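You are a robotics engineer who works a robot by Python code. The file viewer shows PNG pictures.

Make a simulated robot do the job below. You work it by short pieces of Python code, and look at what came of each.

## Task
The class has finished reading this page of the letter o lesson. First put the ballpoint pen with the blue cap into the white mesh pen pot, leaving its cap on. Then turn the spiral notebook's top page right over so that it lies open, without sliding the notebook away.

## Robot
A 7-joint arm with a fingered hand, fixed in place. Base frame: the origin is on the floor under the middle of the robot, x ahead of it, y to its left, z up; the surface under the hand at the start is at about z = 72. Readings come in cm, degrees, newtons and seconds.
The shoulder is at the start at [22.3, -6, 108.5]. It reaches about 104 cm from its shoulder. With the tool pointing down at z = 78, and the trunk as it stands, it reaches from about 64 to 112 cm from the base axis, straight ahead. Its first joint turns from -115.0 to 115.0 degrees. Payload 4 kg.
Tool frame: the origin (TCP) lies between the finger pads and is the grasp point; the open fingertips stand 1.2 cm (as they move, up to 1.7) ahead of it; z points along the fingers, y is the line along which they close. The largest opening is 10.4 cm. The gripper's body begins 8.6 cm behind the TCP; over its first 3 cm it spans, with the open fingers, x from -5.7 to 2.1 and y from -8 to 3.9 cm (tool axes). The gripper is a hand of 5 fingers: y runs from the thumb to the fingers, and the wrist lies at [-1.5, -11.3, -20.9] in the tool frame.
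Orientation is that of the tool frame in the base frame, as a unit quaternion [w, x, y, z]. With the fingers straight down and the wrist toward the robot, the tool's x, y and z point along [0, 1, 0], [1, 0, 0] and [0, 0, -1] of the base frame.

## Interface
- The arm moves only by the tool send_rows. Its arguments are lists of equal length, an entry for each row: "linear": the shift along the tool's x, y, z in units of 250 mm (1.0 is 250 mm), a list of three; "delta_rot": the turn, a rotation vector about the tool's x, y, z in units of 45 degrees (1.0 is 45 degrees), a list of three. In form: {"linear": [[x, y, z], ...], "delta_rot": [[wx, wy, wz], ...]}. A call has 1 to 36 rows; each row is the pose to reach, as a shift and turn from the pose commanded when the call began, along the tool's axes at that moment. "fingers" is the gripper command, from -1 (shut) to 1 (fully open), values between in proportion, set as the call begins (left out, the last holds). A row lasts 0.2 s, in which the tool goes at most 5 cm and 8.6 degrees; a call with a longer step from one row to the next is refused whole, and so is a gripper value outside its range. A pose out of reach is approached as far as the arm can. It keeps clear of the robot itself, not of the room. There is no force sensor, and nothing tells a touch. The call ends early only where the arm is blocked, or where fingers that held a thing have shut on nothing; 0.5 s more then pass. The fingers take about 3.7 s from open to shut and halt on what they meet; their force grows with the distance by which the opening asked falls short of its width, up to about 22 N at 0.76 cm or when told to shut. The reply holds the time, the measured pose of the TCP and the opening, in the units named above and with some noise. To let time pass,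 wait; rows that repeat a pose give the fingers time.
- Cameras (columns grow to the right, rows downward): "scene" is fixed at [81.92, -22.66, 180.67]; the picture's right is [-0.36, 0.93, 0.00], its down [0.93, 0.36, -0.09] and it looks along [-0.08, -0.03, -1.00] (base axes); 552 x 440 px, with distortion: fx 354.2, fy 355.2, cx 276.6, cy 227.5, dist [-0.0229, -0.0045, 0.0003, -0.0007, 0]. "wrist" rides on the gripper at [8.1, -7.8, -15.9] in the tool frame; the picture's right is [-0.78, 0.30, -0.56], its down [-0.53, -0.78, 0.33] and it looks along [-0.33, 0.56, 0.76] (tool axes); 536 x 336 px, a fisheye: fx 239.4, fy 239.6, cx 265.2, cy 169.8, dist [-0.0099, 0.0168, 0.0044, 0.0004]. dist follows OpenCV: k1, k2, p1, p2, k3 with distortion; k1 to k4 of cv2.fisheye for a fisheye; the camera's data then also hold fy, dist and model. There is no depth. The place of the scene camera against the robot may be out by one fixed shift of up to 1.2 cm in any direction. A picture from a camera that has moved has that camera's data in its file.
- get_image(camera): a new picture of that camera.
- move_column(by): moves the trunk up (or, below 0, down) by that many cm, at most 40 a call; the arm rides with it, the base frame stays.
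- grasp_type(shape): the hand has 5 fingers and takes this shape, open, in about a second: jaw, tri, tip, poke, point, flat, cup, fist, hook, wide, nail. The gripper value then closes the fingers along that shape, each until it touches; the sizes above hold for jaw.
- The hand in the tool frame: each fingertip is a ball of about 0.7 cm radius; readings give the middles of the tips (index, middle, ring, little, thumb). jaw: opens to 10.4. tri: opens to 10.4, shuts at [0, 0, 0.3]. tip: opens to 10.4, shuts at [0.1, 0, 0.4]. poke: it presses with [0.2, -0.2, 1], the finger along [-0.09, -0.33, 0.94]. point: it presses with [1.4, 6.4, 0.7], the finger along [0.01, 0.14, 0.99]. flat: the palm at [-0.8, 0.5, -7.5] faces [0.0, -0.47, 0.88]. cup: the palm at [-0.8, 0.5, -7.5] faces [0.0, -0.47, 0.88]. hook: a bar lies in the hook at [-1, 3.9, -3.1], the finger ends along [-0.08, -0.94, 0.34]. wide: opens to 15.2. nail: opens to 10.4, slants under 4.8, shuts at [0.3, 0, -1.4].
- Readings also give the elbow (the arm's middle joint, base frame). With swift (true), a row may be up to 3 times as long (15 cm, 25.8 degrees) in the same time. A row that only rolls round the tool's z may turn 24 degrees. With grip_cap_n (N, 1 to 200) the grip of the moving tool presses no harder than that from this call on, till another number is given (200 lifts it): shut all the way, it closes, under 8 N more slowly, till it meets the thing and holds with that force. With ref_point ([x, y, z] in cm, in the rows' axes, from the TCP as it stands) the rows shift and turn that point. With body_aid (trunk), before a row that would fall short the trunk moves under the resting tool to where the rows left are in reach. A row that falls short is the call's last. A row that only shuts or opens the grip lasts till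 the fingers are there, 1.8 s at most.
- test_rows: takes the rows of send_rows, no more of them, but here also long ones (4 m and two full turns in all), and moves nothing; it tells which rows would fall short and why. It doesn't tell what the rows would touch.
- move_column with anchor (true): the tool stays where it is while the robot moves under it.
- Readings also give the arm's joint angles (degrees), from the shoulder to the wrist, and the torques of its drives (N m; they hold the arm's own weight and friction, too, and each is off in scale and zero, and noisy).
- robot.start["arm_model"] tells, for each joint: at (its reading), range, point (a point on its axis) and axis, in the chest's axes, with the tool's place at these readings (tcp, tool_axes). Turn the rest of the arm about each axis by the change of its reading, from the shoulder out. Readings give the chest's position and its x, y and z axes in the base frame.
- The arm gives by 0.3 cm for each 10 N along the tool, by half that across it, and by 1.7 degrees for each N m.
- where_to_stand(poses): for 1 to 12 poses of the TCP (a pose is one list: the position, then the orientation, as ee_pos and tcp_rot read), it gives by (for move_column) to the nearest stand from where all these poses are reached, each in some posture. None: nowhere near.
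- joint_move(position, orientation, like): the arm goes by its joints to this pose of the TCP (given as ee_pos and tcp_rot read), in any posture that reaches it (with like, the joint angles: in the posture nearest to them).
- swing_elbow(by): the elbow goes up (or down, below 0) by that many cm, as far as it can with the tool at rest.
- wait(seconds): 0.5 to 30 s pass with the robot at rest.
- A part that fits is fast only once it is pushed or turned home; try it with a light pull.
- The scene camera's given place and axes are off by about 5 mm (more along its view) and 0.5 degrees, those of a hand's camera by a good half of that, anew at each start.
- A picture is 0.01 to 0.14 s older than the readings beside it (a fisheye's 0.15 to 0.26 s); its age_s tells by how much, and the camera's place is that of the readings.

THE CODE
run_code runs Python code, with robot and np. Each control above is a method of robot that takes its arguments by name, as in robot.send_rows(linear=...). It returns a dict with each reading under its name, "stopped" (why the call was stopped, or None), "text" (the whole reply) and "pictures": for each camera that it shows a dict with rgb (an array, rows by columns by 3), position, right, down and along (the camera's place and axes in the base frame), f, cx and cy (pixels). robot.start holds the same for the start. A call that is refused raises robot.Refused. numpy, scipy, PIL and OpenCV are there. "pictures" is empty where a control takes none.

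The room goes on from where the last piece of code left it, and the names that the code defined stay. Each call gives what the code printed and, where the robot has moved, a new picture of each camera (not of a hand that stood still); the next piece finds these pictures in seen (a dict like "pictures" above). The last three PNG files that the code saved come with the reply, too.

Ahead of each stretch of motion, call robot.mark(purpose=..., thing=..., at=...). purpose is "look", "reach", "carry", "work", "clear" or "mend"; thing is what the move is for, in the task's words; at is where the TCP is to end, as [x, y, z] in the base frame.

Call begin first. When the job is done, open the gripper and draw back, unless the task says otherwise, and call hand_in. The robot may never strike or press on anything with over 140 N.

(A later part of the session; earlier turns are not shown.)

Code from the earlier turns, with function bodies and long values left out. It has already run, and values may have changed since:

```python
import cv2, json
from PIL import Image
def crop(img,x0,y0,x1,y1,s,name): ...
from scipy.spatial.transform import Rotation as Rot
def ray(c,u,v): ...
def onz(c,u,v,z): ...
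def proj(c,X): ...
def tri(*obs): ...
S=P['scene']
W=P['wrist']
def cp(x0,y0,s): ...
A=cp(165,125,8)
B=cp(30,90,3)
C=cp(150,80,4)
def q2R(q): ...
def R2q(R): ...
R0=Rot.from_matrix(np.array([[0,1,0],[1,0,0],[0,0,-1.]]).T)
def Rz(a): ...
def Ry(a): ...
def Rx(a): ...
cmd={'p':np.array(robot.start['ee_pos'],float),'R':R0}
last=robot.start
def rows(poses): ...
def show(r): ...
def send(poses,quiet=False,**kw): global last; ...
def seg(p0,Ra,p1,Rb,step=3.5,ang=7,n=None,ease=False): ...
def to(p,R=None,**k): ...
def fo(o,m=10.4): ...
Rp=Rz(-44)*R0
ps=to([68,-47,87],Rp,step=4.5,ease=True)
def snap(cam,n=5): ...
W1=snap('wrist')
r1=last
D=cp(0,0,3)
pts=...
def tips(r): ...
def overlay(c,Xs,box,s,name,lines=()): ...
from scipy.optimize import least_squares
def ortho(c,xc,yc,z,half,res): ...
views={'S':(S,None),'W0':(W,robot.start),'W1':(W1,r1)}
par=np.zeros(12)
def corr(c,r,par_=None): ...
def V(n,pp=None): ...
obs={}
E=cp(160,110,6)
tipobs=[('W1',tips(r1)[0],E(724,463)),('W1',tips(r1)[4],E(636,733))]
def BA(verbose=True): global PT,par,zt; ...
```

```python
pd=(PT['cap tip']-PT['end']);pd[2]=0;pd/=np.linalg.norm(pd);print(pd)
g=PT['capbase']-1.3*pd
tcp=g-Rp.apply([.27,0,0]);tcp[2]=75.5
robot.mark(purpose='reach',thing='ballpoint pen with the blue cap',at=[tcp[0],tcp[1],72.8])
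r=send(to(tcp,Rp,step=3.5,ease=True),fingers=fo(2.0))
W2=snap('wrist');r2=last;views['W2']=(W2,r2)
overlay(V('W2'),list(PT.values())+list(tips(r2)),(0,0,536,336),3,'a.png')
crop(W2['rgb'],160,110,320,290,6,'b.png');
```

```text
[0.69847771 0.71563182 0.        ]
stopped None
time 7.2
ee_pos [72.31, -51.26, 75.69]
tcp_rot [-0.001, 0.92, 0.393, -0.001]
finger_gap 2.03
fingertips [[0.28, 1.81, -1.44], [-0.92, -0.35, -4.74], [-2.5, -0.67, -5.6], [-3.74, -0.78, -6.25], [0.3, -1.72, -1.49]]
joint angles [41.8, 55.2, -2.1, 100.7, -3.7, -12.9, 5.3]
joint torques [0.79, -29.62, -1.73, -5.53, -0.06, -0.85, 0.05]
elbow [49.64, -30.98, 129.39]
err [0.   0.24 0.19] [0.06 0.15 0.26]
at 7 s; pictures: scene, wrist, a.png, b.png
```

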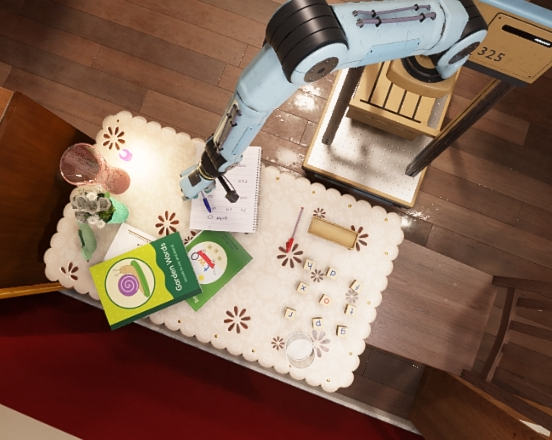

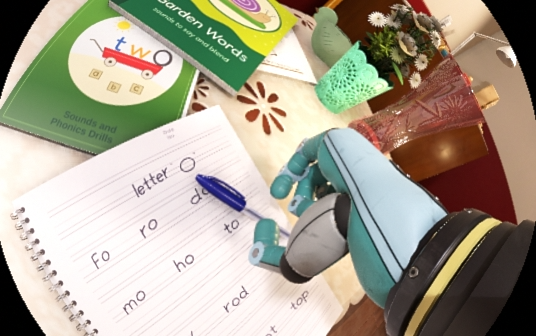

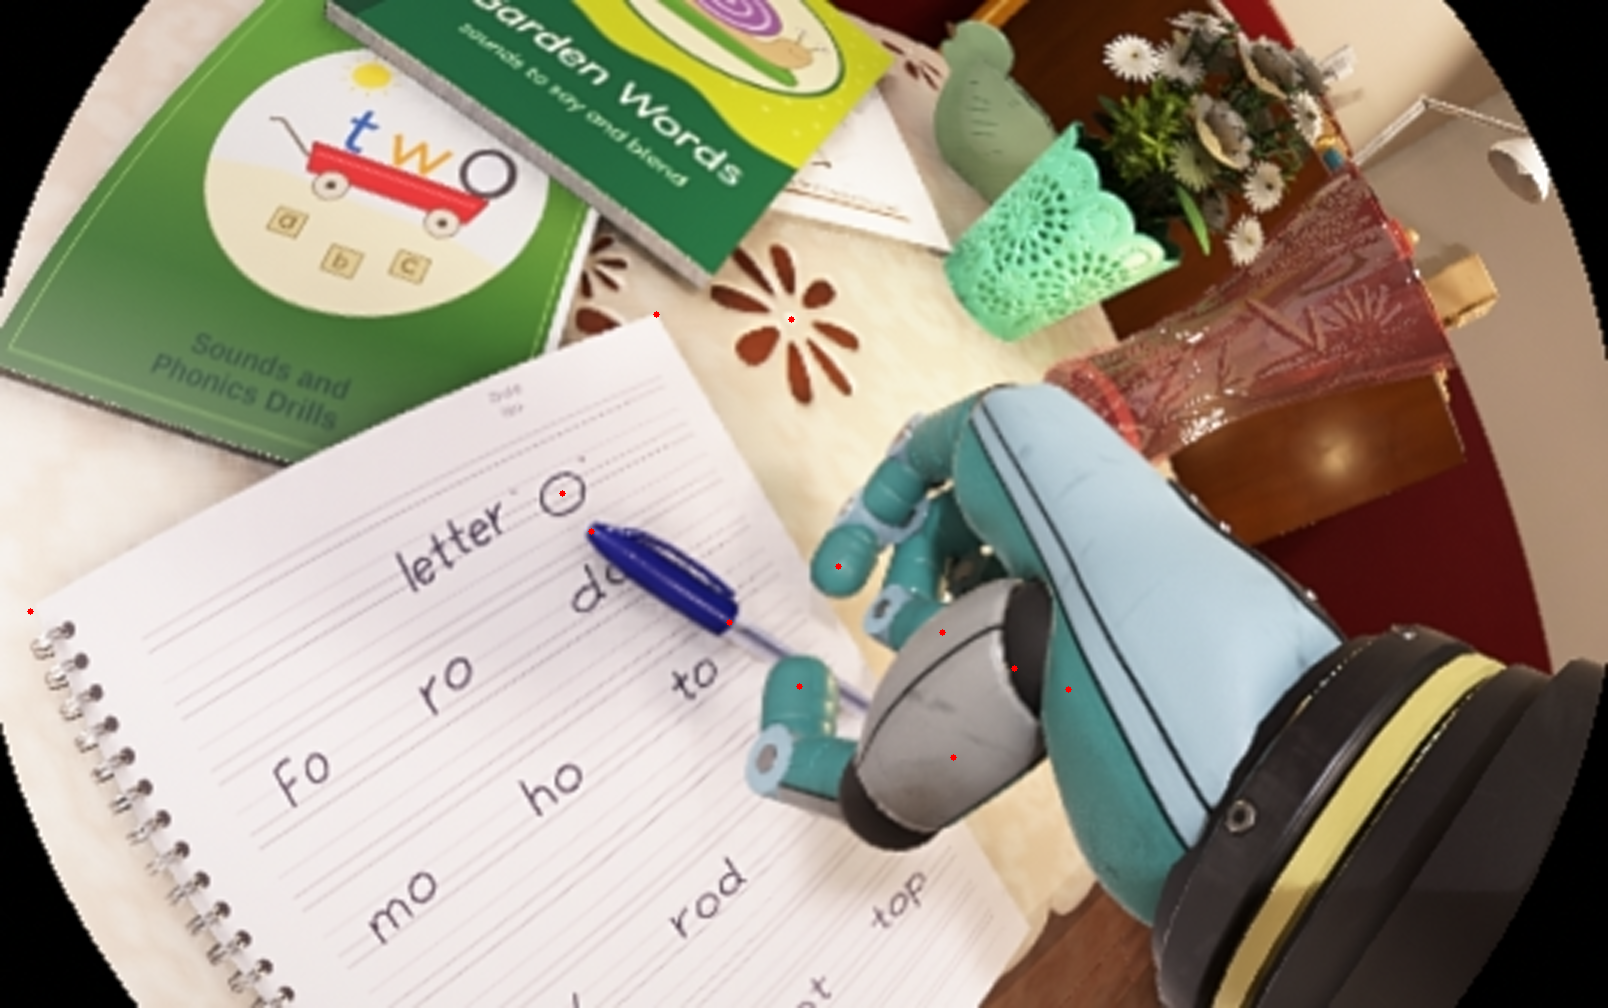

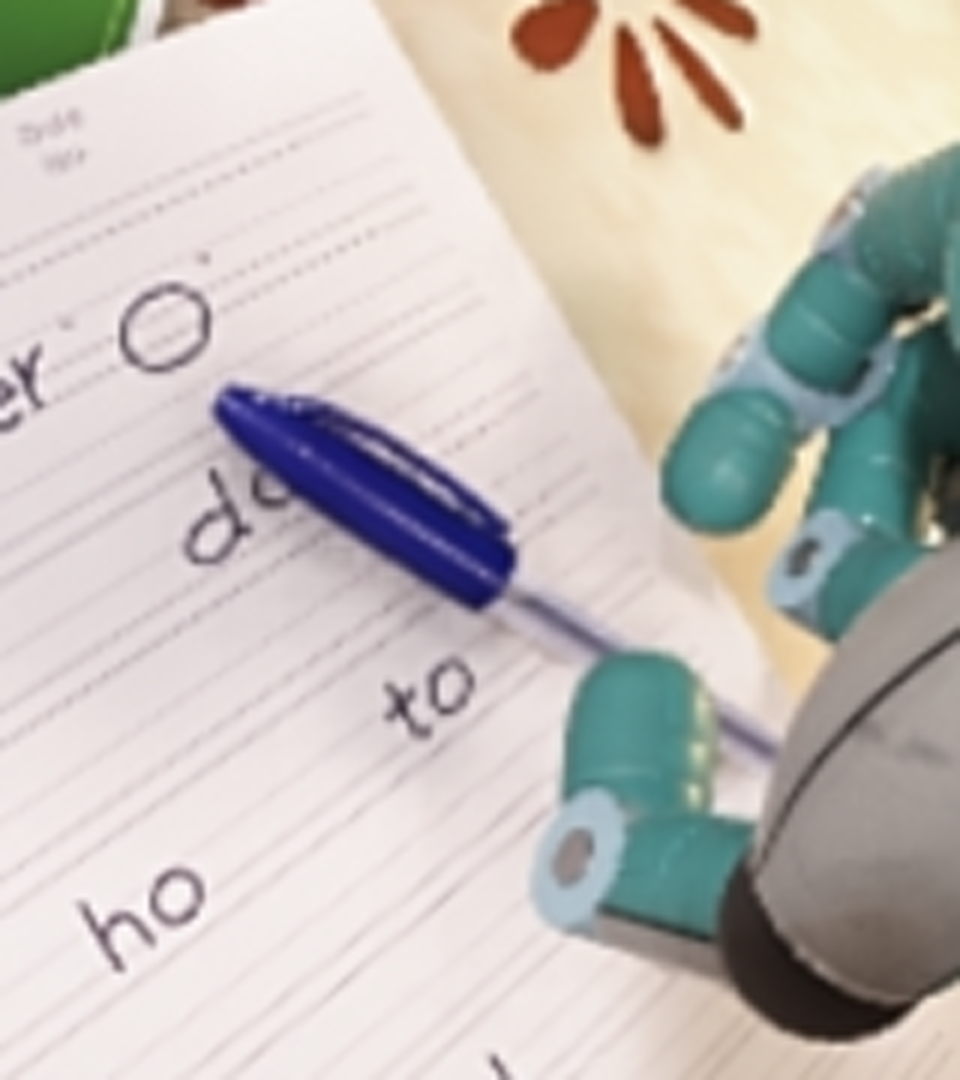

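```python
F=cp(65,160,6)
obs['O']['W2']=E(165,327);obs['O']['W1']=E(156,303)
obs['cap tip']['W2']=E(220,398);obs['cap tip']['W1']=E(188,346)
obs['capbase']['W2']=E(503,590);obs['capbase']['W1']=E(357,462)
obs['far right']['W2']=D(654,314);obs['far right']['W1']=E(275,70)
obs['flowerR']['W2']=D(791,320);obs['flowerR']['W1']=E(476,59)
obs['far left']['W1']=F(80,128);obs['far left']['W2']=D(27,604);del obs['far left']['W0']
obs['o_to']={'W1':E(331,524),'W2':E(451,683)}
obs['o_ho']={'W1':E(154,641),'W2':E(176,895)}
obs['o_ro']={'W1':F(597,209),'W2':D(458,671)}
obs['o_Fo']={'W1':F(425,316),'W2':D(316,768)}
obs['o_mo']={'W1':F(544,466),'W2':D(422,887)}
obs['o_rod']={'W1':E(326,814),'W2':D(706,906)}
obs['hole1']={'W1':F(123,157),'W2':D(67,629)}
tipobs+=[('W2',tips(r2)[0],E(717,478)),('W2',tips(r2)[4],E(638,718))]
BA()
# barrel line
for v,uvs in [('W1',[E(400,490),E(560,592),E(660,655)]),('W2',[E(530,604),E(600,645),E(760,745)])]:
    for z in (73.7,74,74.3): print(v,z,[Rp.inv().apply(onz(V(v),*uv,z)-np.array(r2['ee_pos'])).round(2) for uv in uvs])
```

```text
par [ 0.38  0.01 -0.05 -0.36 -0.17 -0.19  0.16 -0.07  0.02  0.22  0.07 -0.09] zt 71.67 +- 0.25 rms 0.5
cap tip [ 76.76 -47.14  74.25] [0.1  0.2  0.37] [0.2, 0.5, 0.2, 0.1]
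far right [ 83.6  -51.39  73.76] [0.16 0.22 0.31] [0.2, 0.4, 0.7, 0.1]
far left [ 77.73 -32.29  73.34] [0.09 0.15 0.25] [0.4, 0.4, 0.3]
flower [104.05 -28.12  71.66] [0.2  0.19 0.25] [0.4, 0.4, 0.5]
flowerR [ 84.65 -59.04  71.67] [0.12 0.22 0.25] [0.4, 0.7, 0.4, 0.1]
O [ 78.1  -46.95  73.45] [0.11 0.2  0.36] [0.3, 0.3, 0.4, 0.0]
capbase [ 73.35 -50.39  74.25] [0.07 0.22 0.34] [0.4, 0.2, 0.2, 0.2]
stud [ 59.24 -32.09  71.82] [0.09 0.12 0.26] [0.3, 0.1]
book [ 85.   -30.23  72.34] [0.17 0.16 0.36] [0.6, 0.2]
end [ 66.56 -57.62  73.44] [0.14 0.29 0.4 ] [0.2, 0.2]
flower2 [ 80.03 -20.07  71.66] [0.19 0.17 0.25] [0.7, 0.4]
flower3 [ 82.93 -10.03  71.67] [0.16 0.15 0.25] [0.2, 0.2]
flower4 [106.15 -14.07  71.67] [0.21 0.19 0.25] [0.1, 0.1]
stud1 [ 59.31 -20.13  71.81] [0.13 0.15 0.26] [0.3, 0.2]
stud2 [59.34 -8.02 71.82] [0.13 0.13 0.26] [0.1, 0.1]
stud3 [110.71   3.94  71.8 ] [0.26 0.19 0.26] [0.2, 0.3]
stud4 [101.     7.46  71.8 ] [0.24 0.18 0.26] [0.3, 0.3]
pot rim [104.33  -7.97  81.3 ] [0.25 0.18 0.33] [0.1, 0.1]
o_to [ 72.33 -49.99  72.7 ] [0.07 0.31 0.55] [0.2, 0.1]
o_ho [ 70.73 -45.02  72.75] [0.06 0.18 0.44] [0.0, 0.0]
o_ro [ 74.14 -43.04  72.73] [0.09 0.17 0.59] [0.1, 0.1]
o_Fo [ 72.68 -38.79  72.69] [0.06 0.13 0.4 ] [0.3, 0.2]
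o_mo [ 69.16 -40.42  72.44] [0.07 0.13 0.34] [0.1, 0.1]
o_rod [ 66.07 -47.33  73.14] [0.11 0.18 0.35] [1.1, 0.3]
hole1 [ 77.18 -33.03  72.59] [0.09 0.16 0.3 ] [0.0, 0.0]
W1 73.7 [array([0.02, 0.38, 1.99]), array([-4.72,  0.3 ,  1.99]), array([-7.91,  0.23,  1.99])]
W1 74 [array([0.1 , 0.24, 1.69]), array([-4.58,  0.16,  1.69]), array([-7.74,  0.08,  1.69])]
W1 74.3 [array([0.19, 0.09, 1.39]), array([-4.45,  0.01,  1.39]), array([-7.57, -0.06,  1.39])]
W2 73.7 [array([0.65, 0.42, 1.99]), array([-0.64,  0.42,  1.99]), array([-3.89,  0.31,  1.99])]
W2 74 [array([0.77, 0.28, 1.69]), array([-0.49,  0.29,  1.69]), array([-3.68,  0.17,  1.69])]
W2 74.3 [array([0.9 , 0.14, 1.39]), array([-0.34,  0.15,  1.39]), array([-3.48,  0.04,  1.39])]
at 7 s; pictures: none, as the robot has not moved
```

```python
def gray(im): return cv2.cvtColor(im,cv2.COLOR_RGB2GRAY).astype(np.float32)
def match(ref,v,X,half=1.6,srch=1.0,res=.04):
    cr,cv_=V(ref),V(v)
    gs=lambda c:np.linalg.norm(c['position']-X)/c['f']
    sg=max(gs(cr),gs(cv_))*.6/res
    def prep(c,h):
        a=gray(ortho(c,X[0],X[1],X[2],h+1,res)); s=np.sqrt(max(sg**2-(gs(c)*.55/res)**2,.5))
        a=cv2.GaussianBlur(a,(0,0),s)-cv2.GaussianBlur(a,(0,0),max(12,3*sg)); m=int(round(1/res)); return a[m:-m,m:-m]
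    t=prep(cr,half);im=prep(cv_,half+srch)
    m=cv2.matchTemplate(im,t,cv2.TM_CCOEFF_NORMED);i,j=np.unravel_index(m.argmax(),m.shape);c0=(m.shape[0]-1)/2
    return tuple(proj(cv_,X+np.array([-(i-c0)*res,-(j-c0)*res,0]))[0]),float(m.max())
words={'letter':(D(490,512),['S','W0','W2']),'Fo':(D(398,644),['S','W0','W2']),'ro':(D(486,592),['S','W0','W2']),'mo':(D(453,722),['S','W0','W2']),'ho':(D(546,656),['S','W0','W2']),'rod':(D(640,738),['S','W0','W2']),'fox':(D(537,817),['S','W0']),'mop':(D(620,903),['S']),'hot':(D(700,826),['S'])}
for n,(uv,vs) in words.items():
    X=onz(V('W1'),*uv,73);o={'W1':uv}
    for v in vs:
        u,sc=match('W1',v,X)
        print(n,v,round(sc,2),end='; ')
        if sc>.6:o[v]=u
    if len(o)>1: obs['w_'+n]=o
for n in ['flower','flowerR','flower2','flower3','flower4']:
    ref='W1' if 'W1' in obs[n] else 'W0'
    X=onz(V(ref),*obs[n][ref],zt)
    for v in obs[n]:
        if v!=ref:
            u,sc=match(ref,v,X,half=3.2 if n in('flower','flowerR') else 1.8);print(n,v,round(sc,2),np.round(np.array(u)-obs[n][v],1))
            if sc>.8: obs[n][v]=u
BA()
```

```text
letter S 0.88; letter W0 0.75; letter W2 0.95; Fo S 0.91; Fo W0 0.86; Fo W2 0.96; ro S 0.92; ro W0 0.88; ro W2 0.95; mo S 0.96; mo W0 0.91; mo W2 0.95; ho S 0.86; ho W0 0.91; ho W2 0.93; rod S 0.94; rod W0 0.77; rod W2 0.91; fox S 0.94; fox W0 0.37; mop S 0.88; hot S 0.87; flower S 0.99 [-0.4 -0. ]
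flower W0 0.92 [0.3 0.8]
flowerR S 0.98 [-0.5  0.6]
flowerR W0 0.92 [ 0.5 -0.5]
flowerR W2 0.98 [-0.4 -0.4]
flower2 S 0.96 [0.3 1.2]
flower3 S 0.95 [-0.2  0.3]
flower4 S 0.84 [-0.4  0.1]
par [ 0.5  -0.06  0.11 -0.36 -0.18 -0.29  0.12 -0.03  0.11  0.05  0.15  0.03] zt 71.5 +- 0.23 rms 0.44
cap tip [ 76.85 -47.31  73.99] [0.09 0.19 0.34] [0.1, 0.2, 0.2, 0.1]
far right [ 83.72 -51.57  73.57] [0.14 0.2  0.29] [0.2, 0.5, 0.8, 0.1]
far left [ 77.8  -32.39  73.3 ] [0.08 0.14 0.24] [0.2, 0.2, 0.1]
flower [104.24 -28.32  71.5 ] [0.17 0.17 0.24] [0.2, 0.5, 0.3]
flowerR [ 84.85 -59.28  71.5 ] [0.11 0.2  0.24] [0.0, 0.4, 0.1, 0.3]
O [ 78.2  -47.11  73.2 ] [0.1  0.18 0.33] [0.2, 0.2, 0.4, 0.1]
capbase [ 73.41 -50.57  74.  ] [0.07 0.21 0.33] [0.4, 0.3, 0.4, 0.4]
stud [ 59.33 -32.15  71.66] [0.08 0.11 0.25] [0.3, 0.1]
book [ 85.14 -30.34  72.24] [0.16 0.15 0.34] [0.6, 0.2]
end [ 66.58 -57.84  73.09] [0.15 0.27 0.37] [0.3, 0.3]
flower2 [ 80.28 -20.06  71.5 ] [0.12 0.15 0.24] [0.1, 0.1]
flower3 [ 83.15 -10.09  71.5 ] [0.14 0.14 0.24] [0.1, 0.0]
flower4 [106.45 -14.23  71.5 ] [0.18 0.18 0.24] [0.0, 0.0]
stud1 [ 59.42 -20.13  71.64] [0.11 0.14 0.25] [0.2, 0.1]
stud2 [59.48 -8.   71.65] [0.12 0.12 0.25] [0.2, 0.1]
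stud3 [111.02   3.88  71.65] [0.22 0.18 0.25] [0.1, 0.1]
stud4 [101.28   7.43  71.64] [0.2  0.17 0.25] [0.2, 0.2]
pot rim [104.55  -8.06  81.22] [0.22 0.17 0.32] [0.1, 0.1]
o_to [ 72.36 -50.01  72.74] [0.07 0.33 0.6 ] [0.4, 0.2]
o_ho [ 70.79 -45.04  72.84] [0.06 0.17 0.43] [0.1, 0.1]
o_ro [ 74.16 -43.07  72.94] [0.09 0.16 0.57] [0.1, 0.1]
o_Fo [ 72.73 -38.87  72.77] [0.06 0.12 0.4 ] [0.3, 0.2]
o_mo [ 69.24 -40.48  72.48] [0.07 0.12 0.33] [0.1, 0.1]
o_rod [ 66.15 -47.34  73.16] [0.1  0.18 0.35] [1.3, 0.3]
hole1 [ 77.23 -33.15  72.6 ] [0.09 0.15 0.29] [0.1, 0.1]
w_letter [ 77.31 -43.69  73.02] [0.09 0.15 0.3 ] [0.2, 0.2, 0.1, 0.1]
w_Fo [ 72.62 -38.46  72.76] [0.06 0.12 0.26] [0.5, 0.2, 0.3, 0.2]
w_ro [ 73.92 -42.7   72.89] [0.07 0.14 0.29] [0.3, 0.2, 0.1, 0.2]
w_mo [ 69.03 -39.84  72.55] [0.06 0.12 0.26] [0.3, 0.1, 0.3, 0.2]
w_ho [ 70.69 -44.53  72.76] [0.06 0.14 0.3 ] [0.2, 0.4, 0.1, 0.1]
w_rod [ 66.13 -47.63  72.57] [0.09 0.16 0.31] [0.5, 0.1, 0.4, 0.2]
w_fox [ 64.12 -42.19  71.44] [0.43 0.67 3.23] [0.0, 0.1]
w_mop [ 59.68 -43.85  73.3 ] [0.45 0.44 1.61] [0.1, 0.3]
w_hot [ 61.33 -48.87  72.72] [0.21 0.38 0.91] [0.1, 0.2]
at 7 s; pictures: none, as the robot has not moved
```

```python
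p=cmd['p']+Rp.apply([-.35,.38,0])
ps=[(np.r_[p[:2],z],Rp) for z in (74.5,73.4,72.6,72.2,72.05)]
r=send(ps)
W3=snap('wrist');r3=last;views['W3']=(W3,r3)
overlay(V('W3'),list(PT.values())+list(tips(r3)),(160,110,320,290),6,'b.png')
```

```text
stopped None
time 8.7
ee_pos [72.39, -52.1, 72.65]
tcp_rot [0.002, 0.92, 0.391, 0.002]
finger_gap 2.04
fingertips [[0.33, 1.67, -1.42], [-0.92, -0.35, -4.74], [-2.5, -0.67, -5.6], [-3.74, -0.78, -6.25], [0.3, -1.72, -1.49]]
joint angles [42.5, 59.2, -1.8, 98.3, -4.0, -14.8, 5.2]
joint torques [0.95, -23.37, -0.38, -2.11, -0.37, 0.68, -0.11]
elbow [50.57, -32.34, 126.57]
err [ 0.05 -0.08  0.6 ] [-0.12 -0.3   0.05]
at 9 s; pictures: scene, wrist, b.png
```

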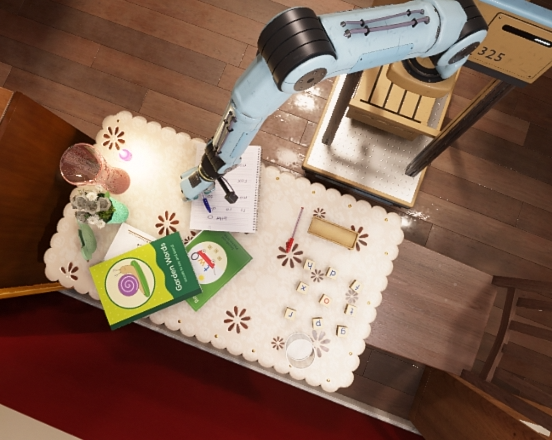

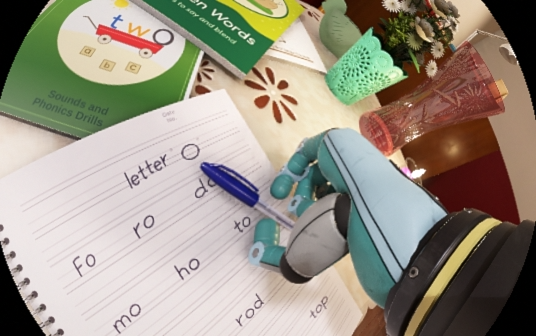

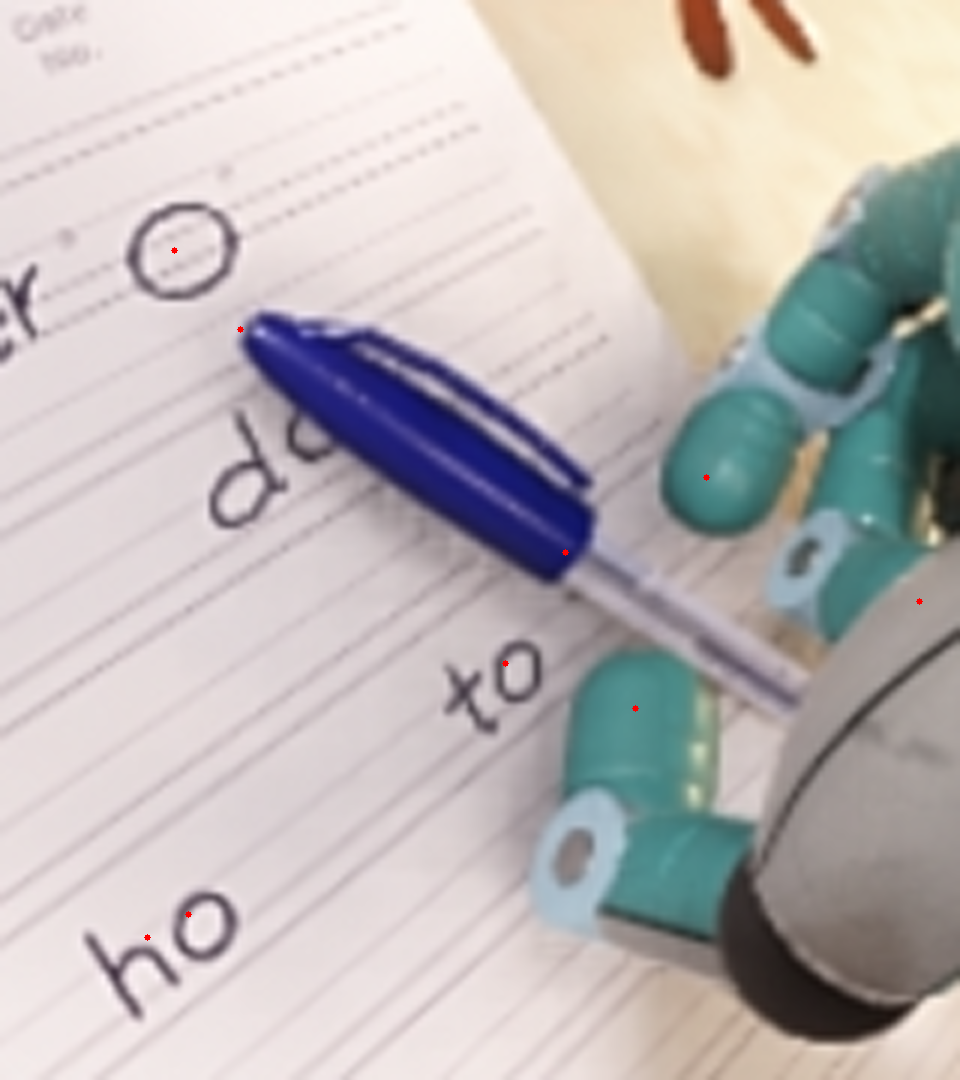

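```python
p=cmd['p']+[0,0,.36]
r=send([(p,Rp),(p,Rp),(p,Rp)],fingers=-1,grip_cap_n=5)
W4=snap('wrist');r4=last
crop(W4['rgb'],160,110,320,290,6,'b.png');
```

```text
stopped None
time 10.0
ee_pos [72.4, -52.04, 72.77]
tcp_rot [0.002, 0.92, 0.391, 0.001]
finger_gap 0.66
fingertips [[0.45, 0.85, -1.51], [-0.93, -0.37, -4.81], [-2.5, -0.67, -5.6], [-3.6, -0.82, -6.22], [0.23, -1.27, -1.64]]
joint angles [42.5, 58.9, -1.8, 98.6, -4.0, -14.7, 5.2]
joint torques [0.95, -26.31, -1.32, -3.18, -0.23, 0.25, -0.09]
elbow [50.61, -32.07, 127.27]
err [ 0.06 -0.02  0.36] [-0.17 -0.2   0.05]
at 10 s; pictures: scene, wrist, b.png
```

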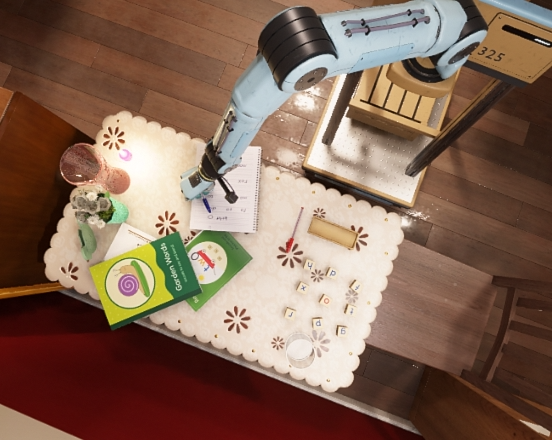

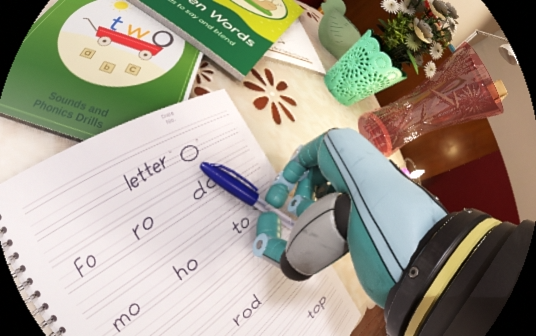

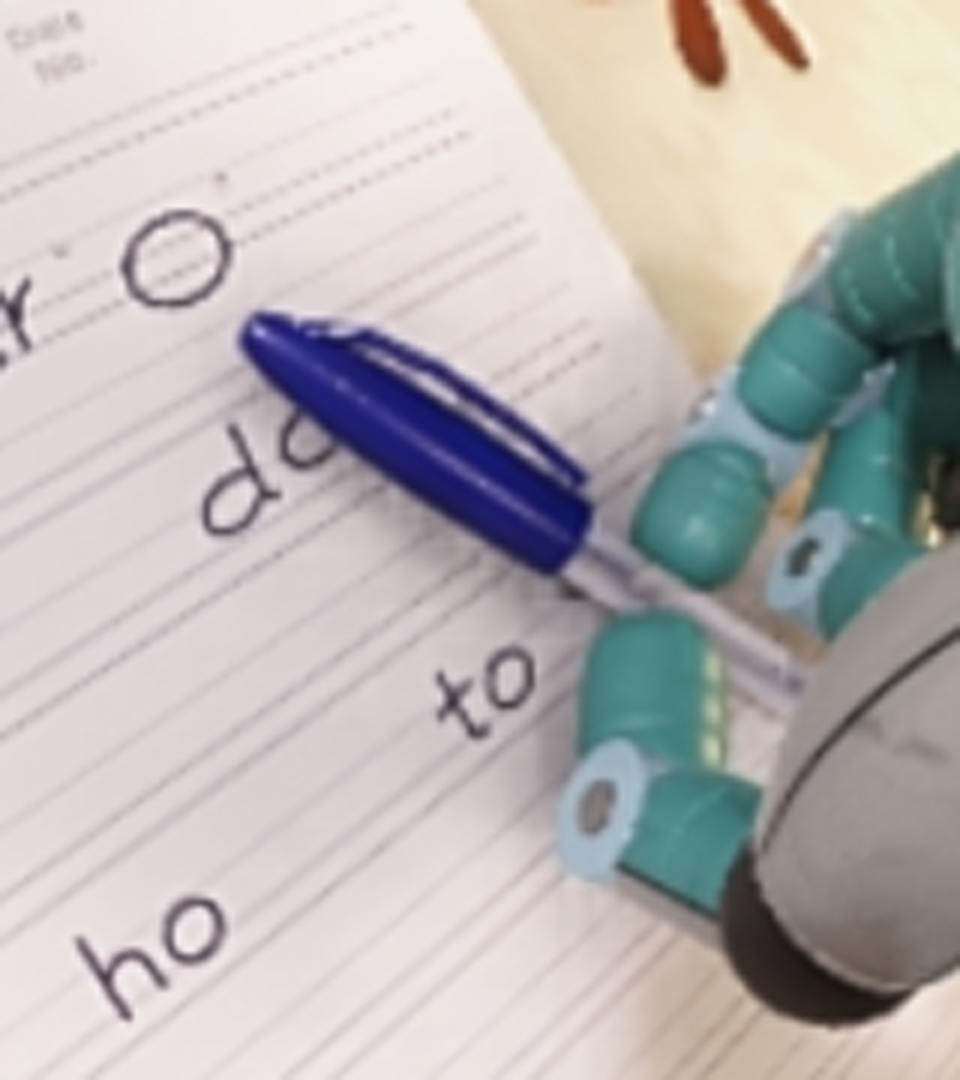

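```python
robot.mark(purpose='carry',thing='ballpoint pen with the blue cap',at=[103,-10,84])
ps=[(cmd['p']+[0,0,dz],Rp) for dz in (.8,1.6,2.4,3.4,5,6.5)]
r=send(ps)
W5=snap('wrist');r5=last;views['W5']=(W5,r5)
crop(W5['rgb'],0,0,536,336,3,'a.png');
```

```text
stopped None
time 11.9
ee_pos [72.26, -51.93, 79.12]
tcp_rot [-0.001, 0.92, 0.392, 0.0]
finger_gap 0.27
fingertips [[0.42, 0.63, -1.36], [-0.85, -0.27, -5.75], [-2.49, -0.47, -6.49], [-3.69, -0.6, -6.91], [0.19, -1.08, -1.59]]
joint angles [42.7, 51.5, -1.5, 101.3, -4.4, -9.7, 5.2]
joint torques [1.24, -30.06, -0.87, -5.22, -0.22, -0.66, -0.01]
elbow [48.48, -30.15, 131.76]
err [-0.08  0.09  0.21] [0.11 0.04 0.16]
at 12 s; pictures: scene, wrist, a.png
```

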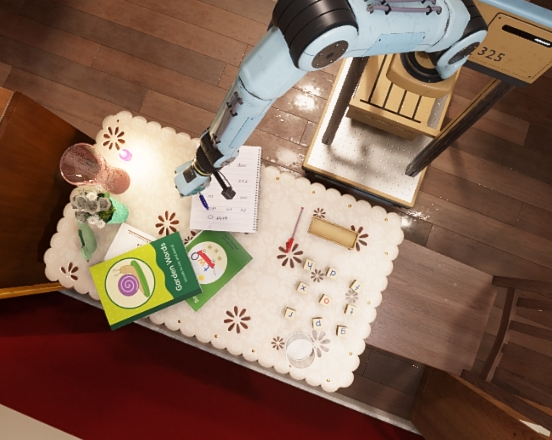

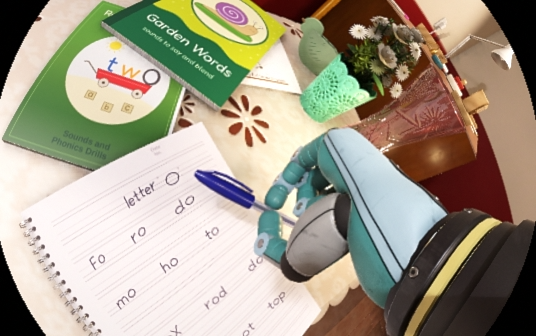

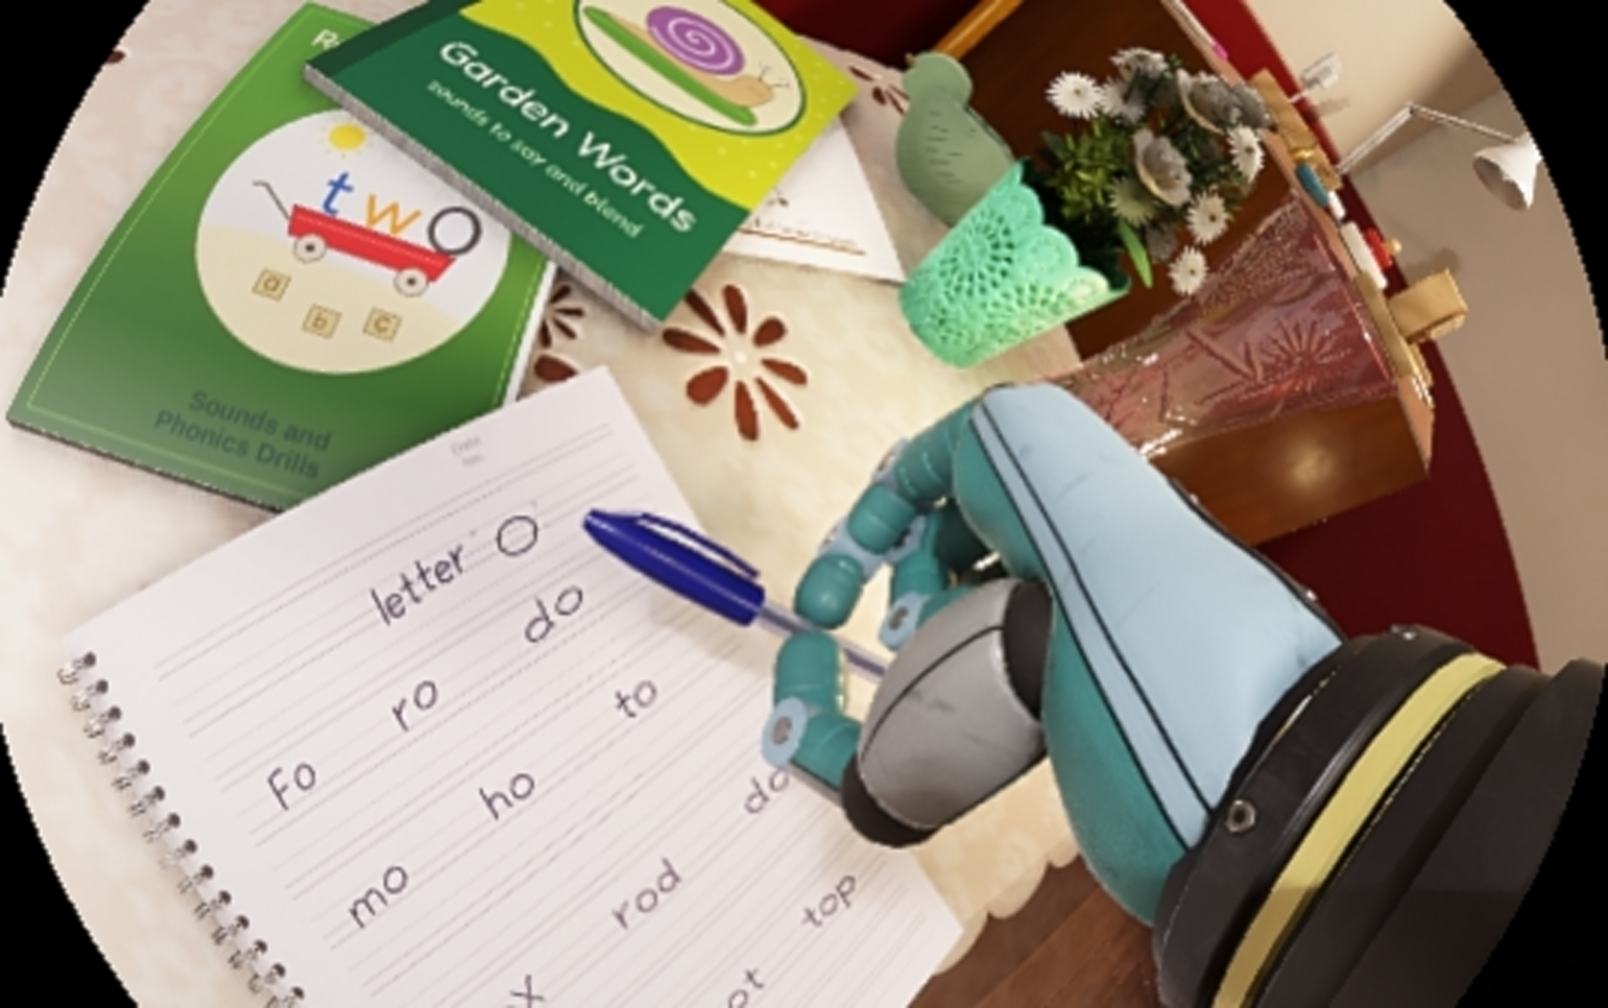

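```python
W5b=snap('wrist');S5=snap('scene')
a=crop(W5['rgb'],180,150,310,260,6,'a.png');b=crop(W5b['rgb'],180,150,310,260,6,'a.png')
Image.fromarray(np.hstack([a,b])).save('a.png')
overlay(corr(S5,None),tips(r5),(160,135,280,245),8,'b.png')
```

```text
at 12 s; pictures: a.png, b.png
```

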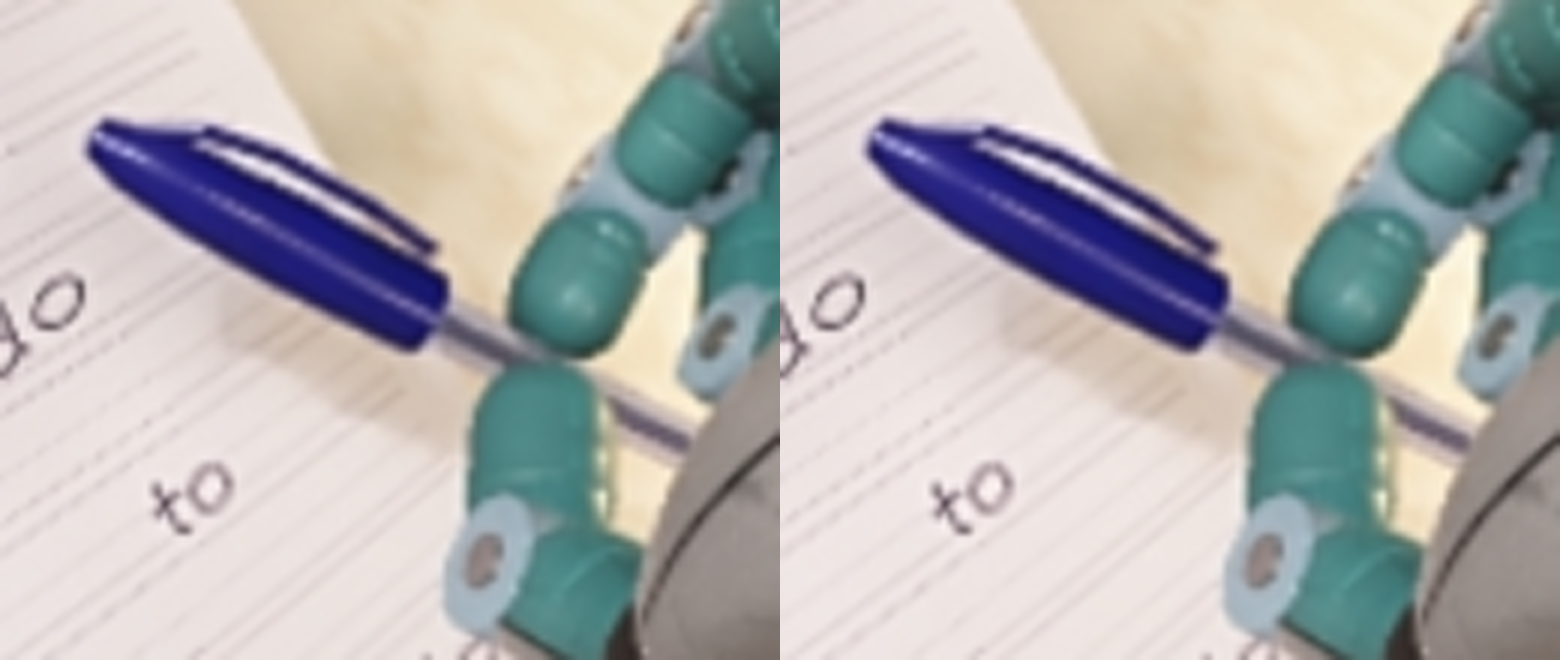

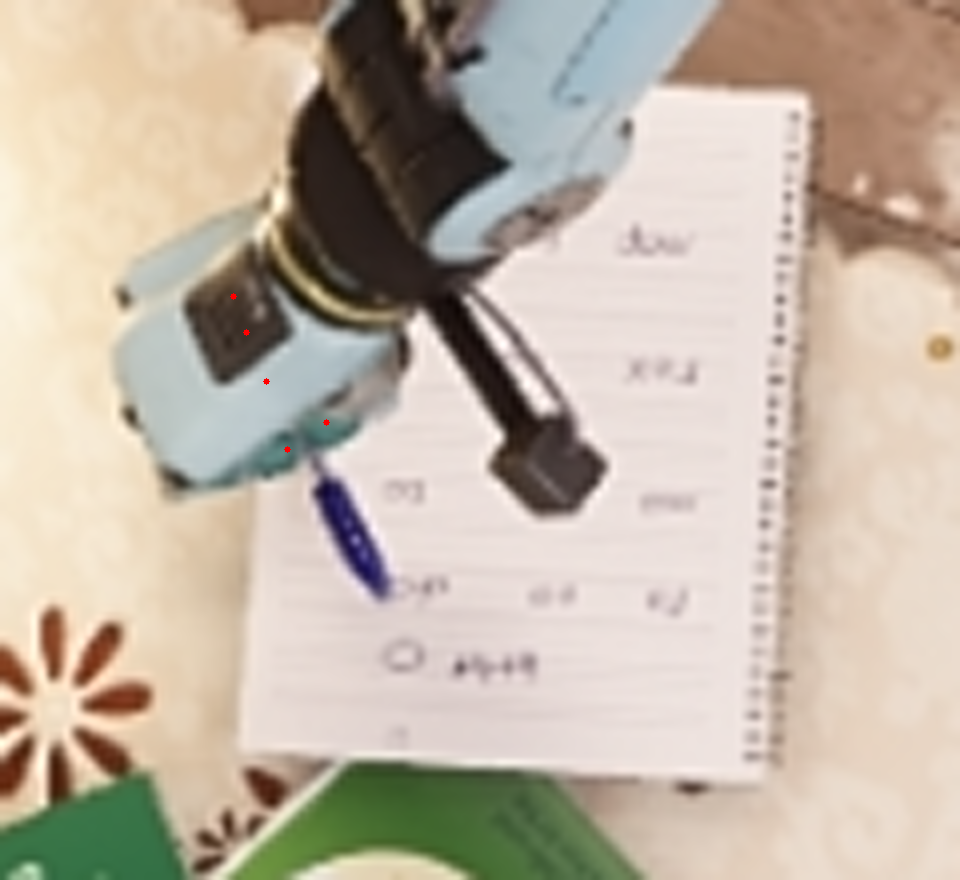

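```python
G=cp(180,150,6);H=cp(160,135,8)
def intool(r,X): return q2R(r['tcp_rot']).inv().apply(np.array(X)-np.array(r['ee_pos']))
ct,e1=tri((V('W5'),*G(96,137)),(corr(S5,None),*H(385,597)))
cb,e2=tri((V('W5'),*G(435,318)),(corr(S5,None),*H(325,481)))
print(intool(r5,ct),e1,intool(r5,cb),e2,np.linalg.norm(ct-cb))
# intersections with the plane tool y=-0.22
def ony(c,r,uv,y):
    o,d=ray(c,*uv);o=intool(r,o);d=q2R(r['tcp_rot']).inv().apply(d);return o+d*(y-o[1])/d[1]
for uv in [G(96,137),G(435,318),G(685,445)]: print(ony(V('W5'),r5,uv,-.22).round(2))
# pot geometry
t=np.radians(np.arange(0,361,10))
def circ(c,r): return np.array(c)+r*np.stack([np.cos(t),np.sin(t),0*t],1)
pc=PT['pot rim']
overlay(V('W0'),[pc],(210,95,290,170),10,'a.png',[circ(pc,3.9),circ([pc[0],pc[1],zt],3.9)])
overlay(V('S'),[pc],(275,320,335,380),12,'b.png',[circ(pc,3.9),circ([pc[0],pc[1],zt],3.9)])
```

```text
[ 6.47551639 -0.20192622 -0.12455225] [0.05, 0.05] [ 1.78469444 -0.09265023 -0.7384319 ] [0.11, 0.11] 4.73208199421776
[ 6.44 -0.22 -0.21]
[ 1.76 -0.22 -0.91]
[-2.03 -0.22 -1.46]
at 12 s; pictures: a.png, b.png
```

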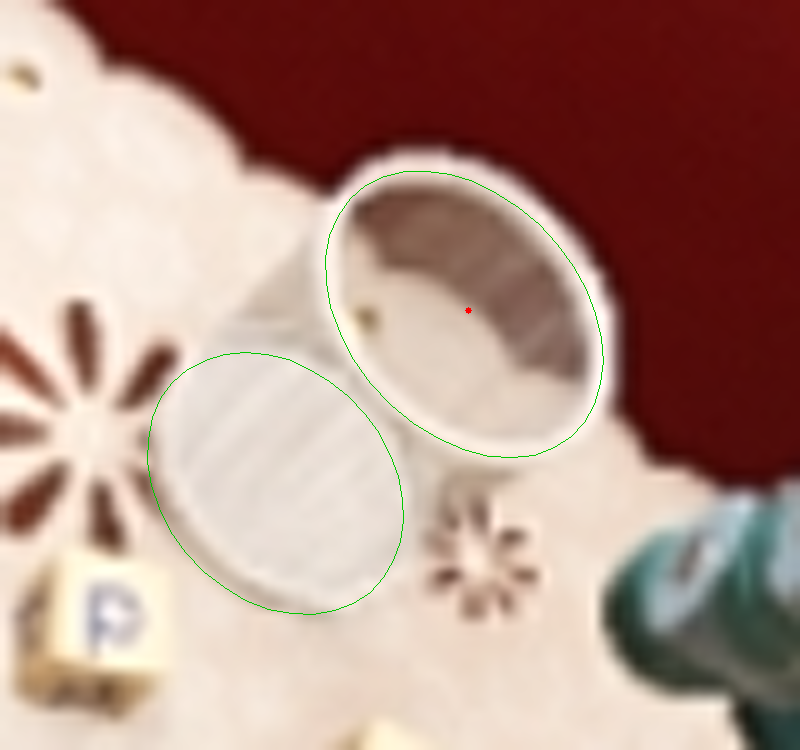

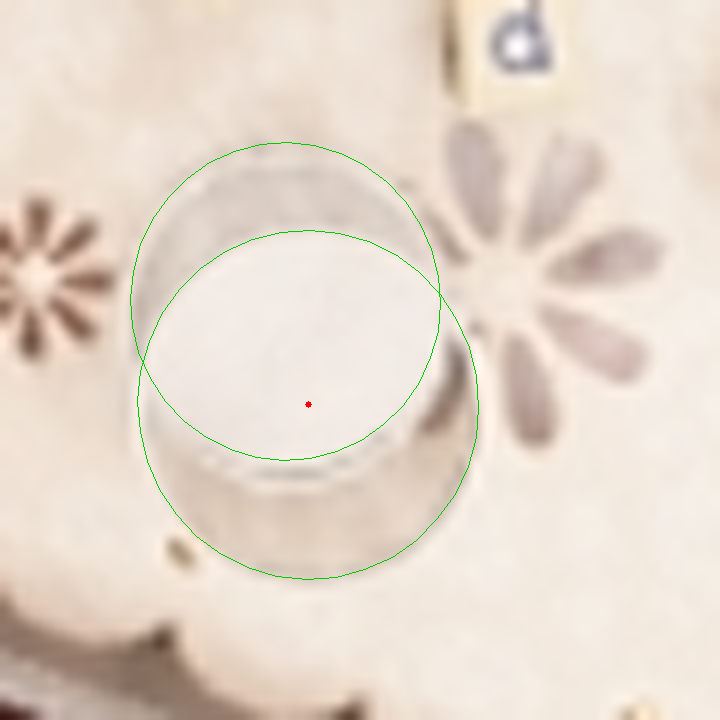

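```python
pinch=np.array([.3,-.2,-1.05]);pend=np.array([-8.1,-.2,-2.25])
Rpot=Rz(-50)*R0*Ry(90-4)
fw=Rpot.apply([0,0,1]);fw[2]=0;fw/=np.linalg.norm(fw)
potc=np.array([104.65,-8.1,81.3])
tgt=potc-0.8*fw+[0,0,10.3]-Rpot.apply(pinch)
def bez(ctrl,Ra,Rb,n,rs=(0,1)):
    from math import comb
    ctrl=np.array(ctrl,float);m=len(ctrl)-1;rv=(Ra.inv()*Rb).as_rotvec();out=[]
    for i in range(1,n+1):
        t=i/n;t=.5*t+.5*(3*t*t-2*t**3)
        u=np.clip((t-rs[0])/(rs[1]-rs[0]),0,1)
        out.append((sum(comb(m,k)*t**k*(1-t)**(m-k)*ctrl[k] for k in range(m+1)),Ra*Rot.from_rotvec(rv*u)))
    return out
def steps(ps):
    q=[(cmd['p'],cmd['R'])]+ps
    return max(np.linalg.norm(b[0]-a[0]) for a,b in zip(q,q[1:])),max(np.degrees((a[1].inv()*b[1]).magnitude()) for a,b in zip(q,q[1:]))
ps=bez([cmd['p'],cmd['p']+[5,8,14],tgt+[-9,-12,4],tgt],Rp,Rpot,22)
print(tgt,steps(ps),robot.test_rows(**rows(ps))['text'])
print([round((p+R.apply(pend))[2],1) for p,R in ps])
if 'every row' in robot.test_rows(**rows(ps))['text']:
    robot.mark(purpose='carry',thing='ballpoint pen with the blue cap',at=(tgt-[0,0,6]).tolist())
    r=send(ps)
    W6=snap('wrist');r6=last;views['W6']=(W6,r6);S6=snap('scene')
    L=np.array(r6['ee_pos'])+q2R(r6['tcp_rot']).apply([[6.45,-.2,-.15],pend])
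    overlay(V('W6'),list(L),(0,0,536,336),3,'a.png',[circ(potc,3.9),L])
    overlay(corr(S6,None),list(L)+list(tips(r6)),(260,290,350,390),10,'b.png',[circ(potc,3.9)])
```

```text
[104.95207832  -8.10760765  91.22748649] (np.float64(3.6757370350868035), np.float64(4.887832355823867)) every row is in reach
fingertips at the last pose, as now bent (base frame): [[104.4, -9.4, 91.8], [100.4, -11.6, 90.9], [99.5, -11.9, 89.3], [99.0, -12.2, 88.1], [103.0, -8.2, 91.7]]
[np.float64(81.9), np.float64(82.7), np.float64(83.6), np.float64(84.5), np.float64(85.4), np.float64(86.1), np.float64(86.8), np.float64(87.3), np.float64(87.7), np.float64(87.9), np.float64(87.9), np.float64(87.9), np.float64(87.6), np.float64(87.3), np.float64(86.9), np.float64(86.4), np.float64(85.8), np.float64(85.3), np.float64(84.7), np.float64(84.2), np.float64(83.7), np.float64(83.3)]
stopped None
time 16.9
ee_pos [105.01, -8.19, 91.36]
tcp_rot [-0.233, 0.688, 0.25, 0.641]
finger_gap 0.19
fingertips [[0.3, 0.64, -1.36], [-0.85, -0.27, -5.75], [-2.49, -0.47, -6.49], [-3.69, -0.6, -6.91], [0.27, -1.09, -1.52]]
joint angles [44.1, 86.0, 60.9, 90.7, -21.2, -47.3, 35.3]
joint torques [0.46, -29.94, 11.26, -1.71, -1.05, -0.73, -0.01]
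elbow [55.01, -33.07, 109.74]
err [ 0.06 -0.08  0.13] [-0.03  0.04 -0.05]
at 17 s; pictures: scene, wrist, a.png, b.png
```

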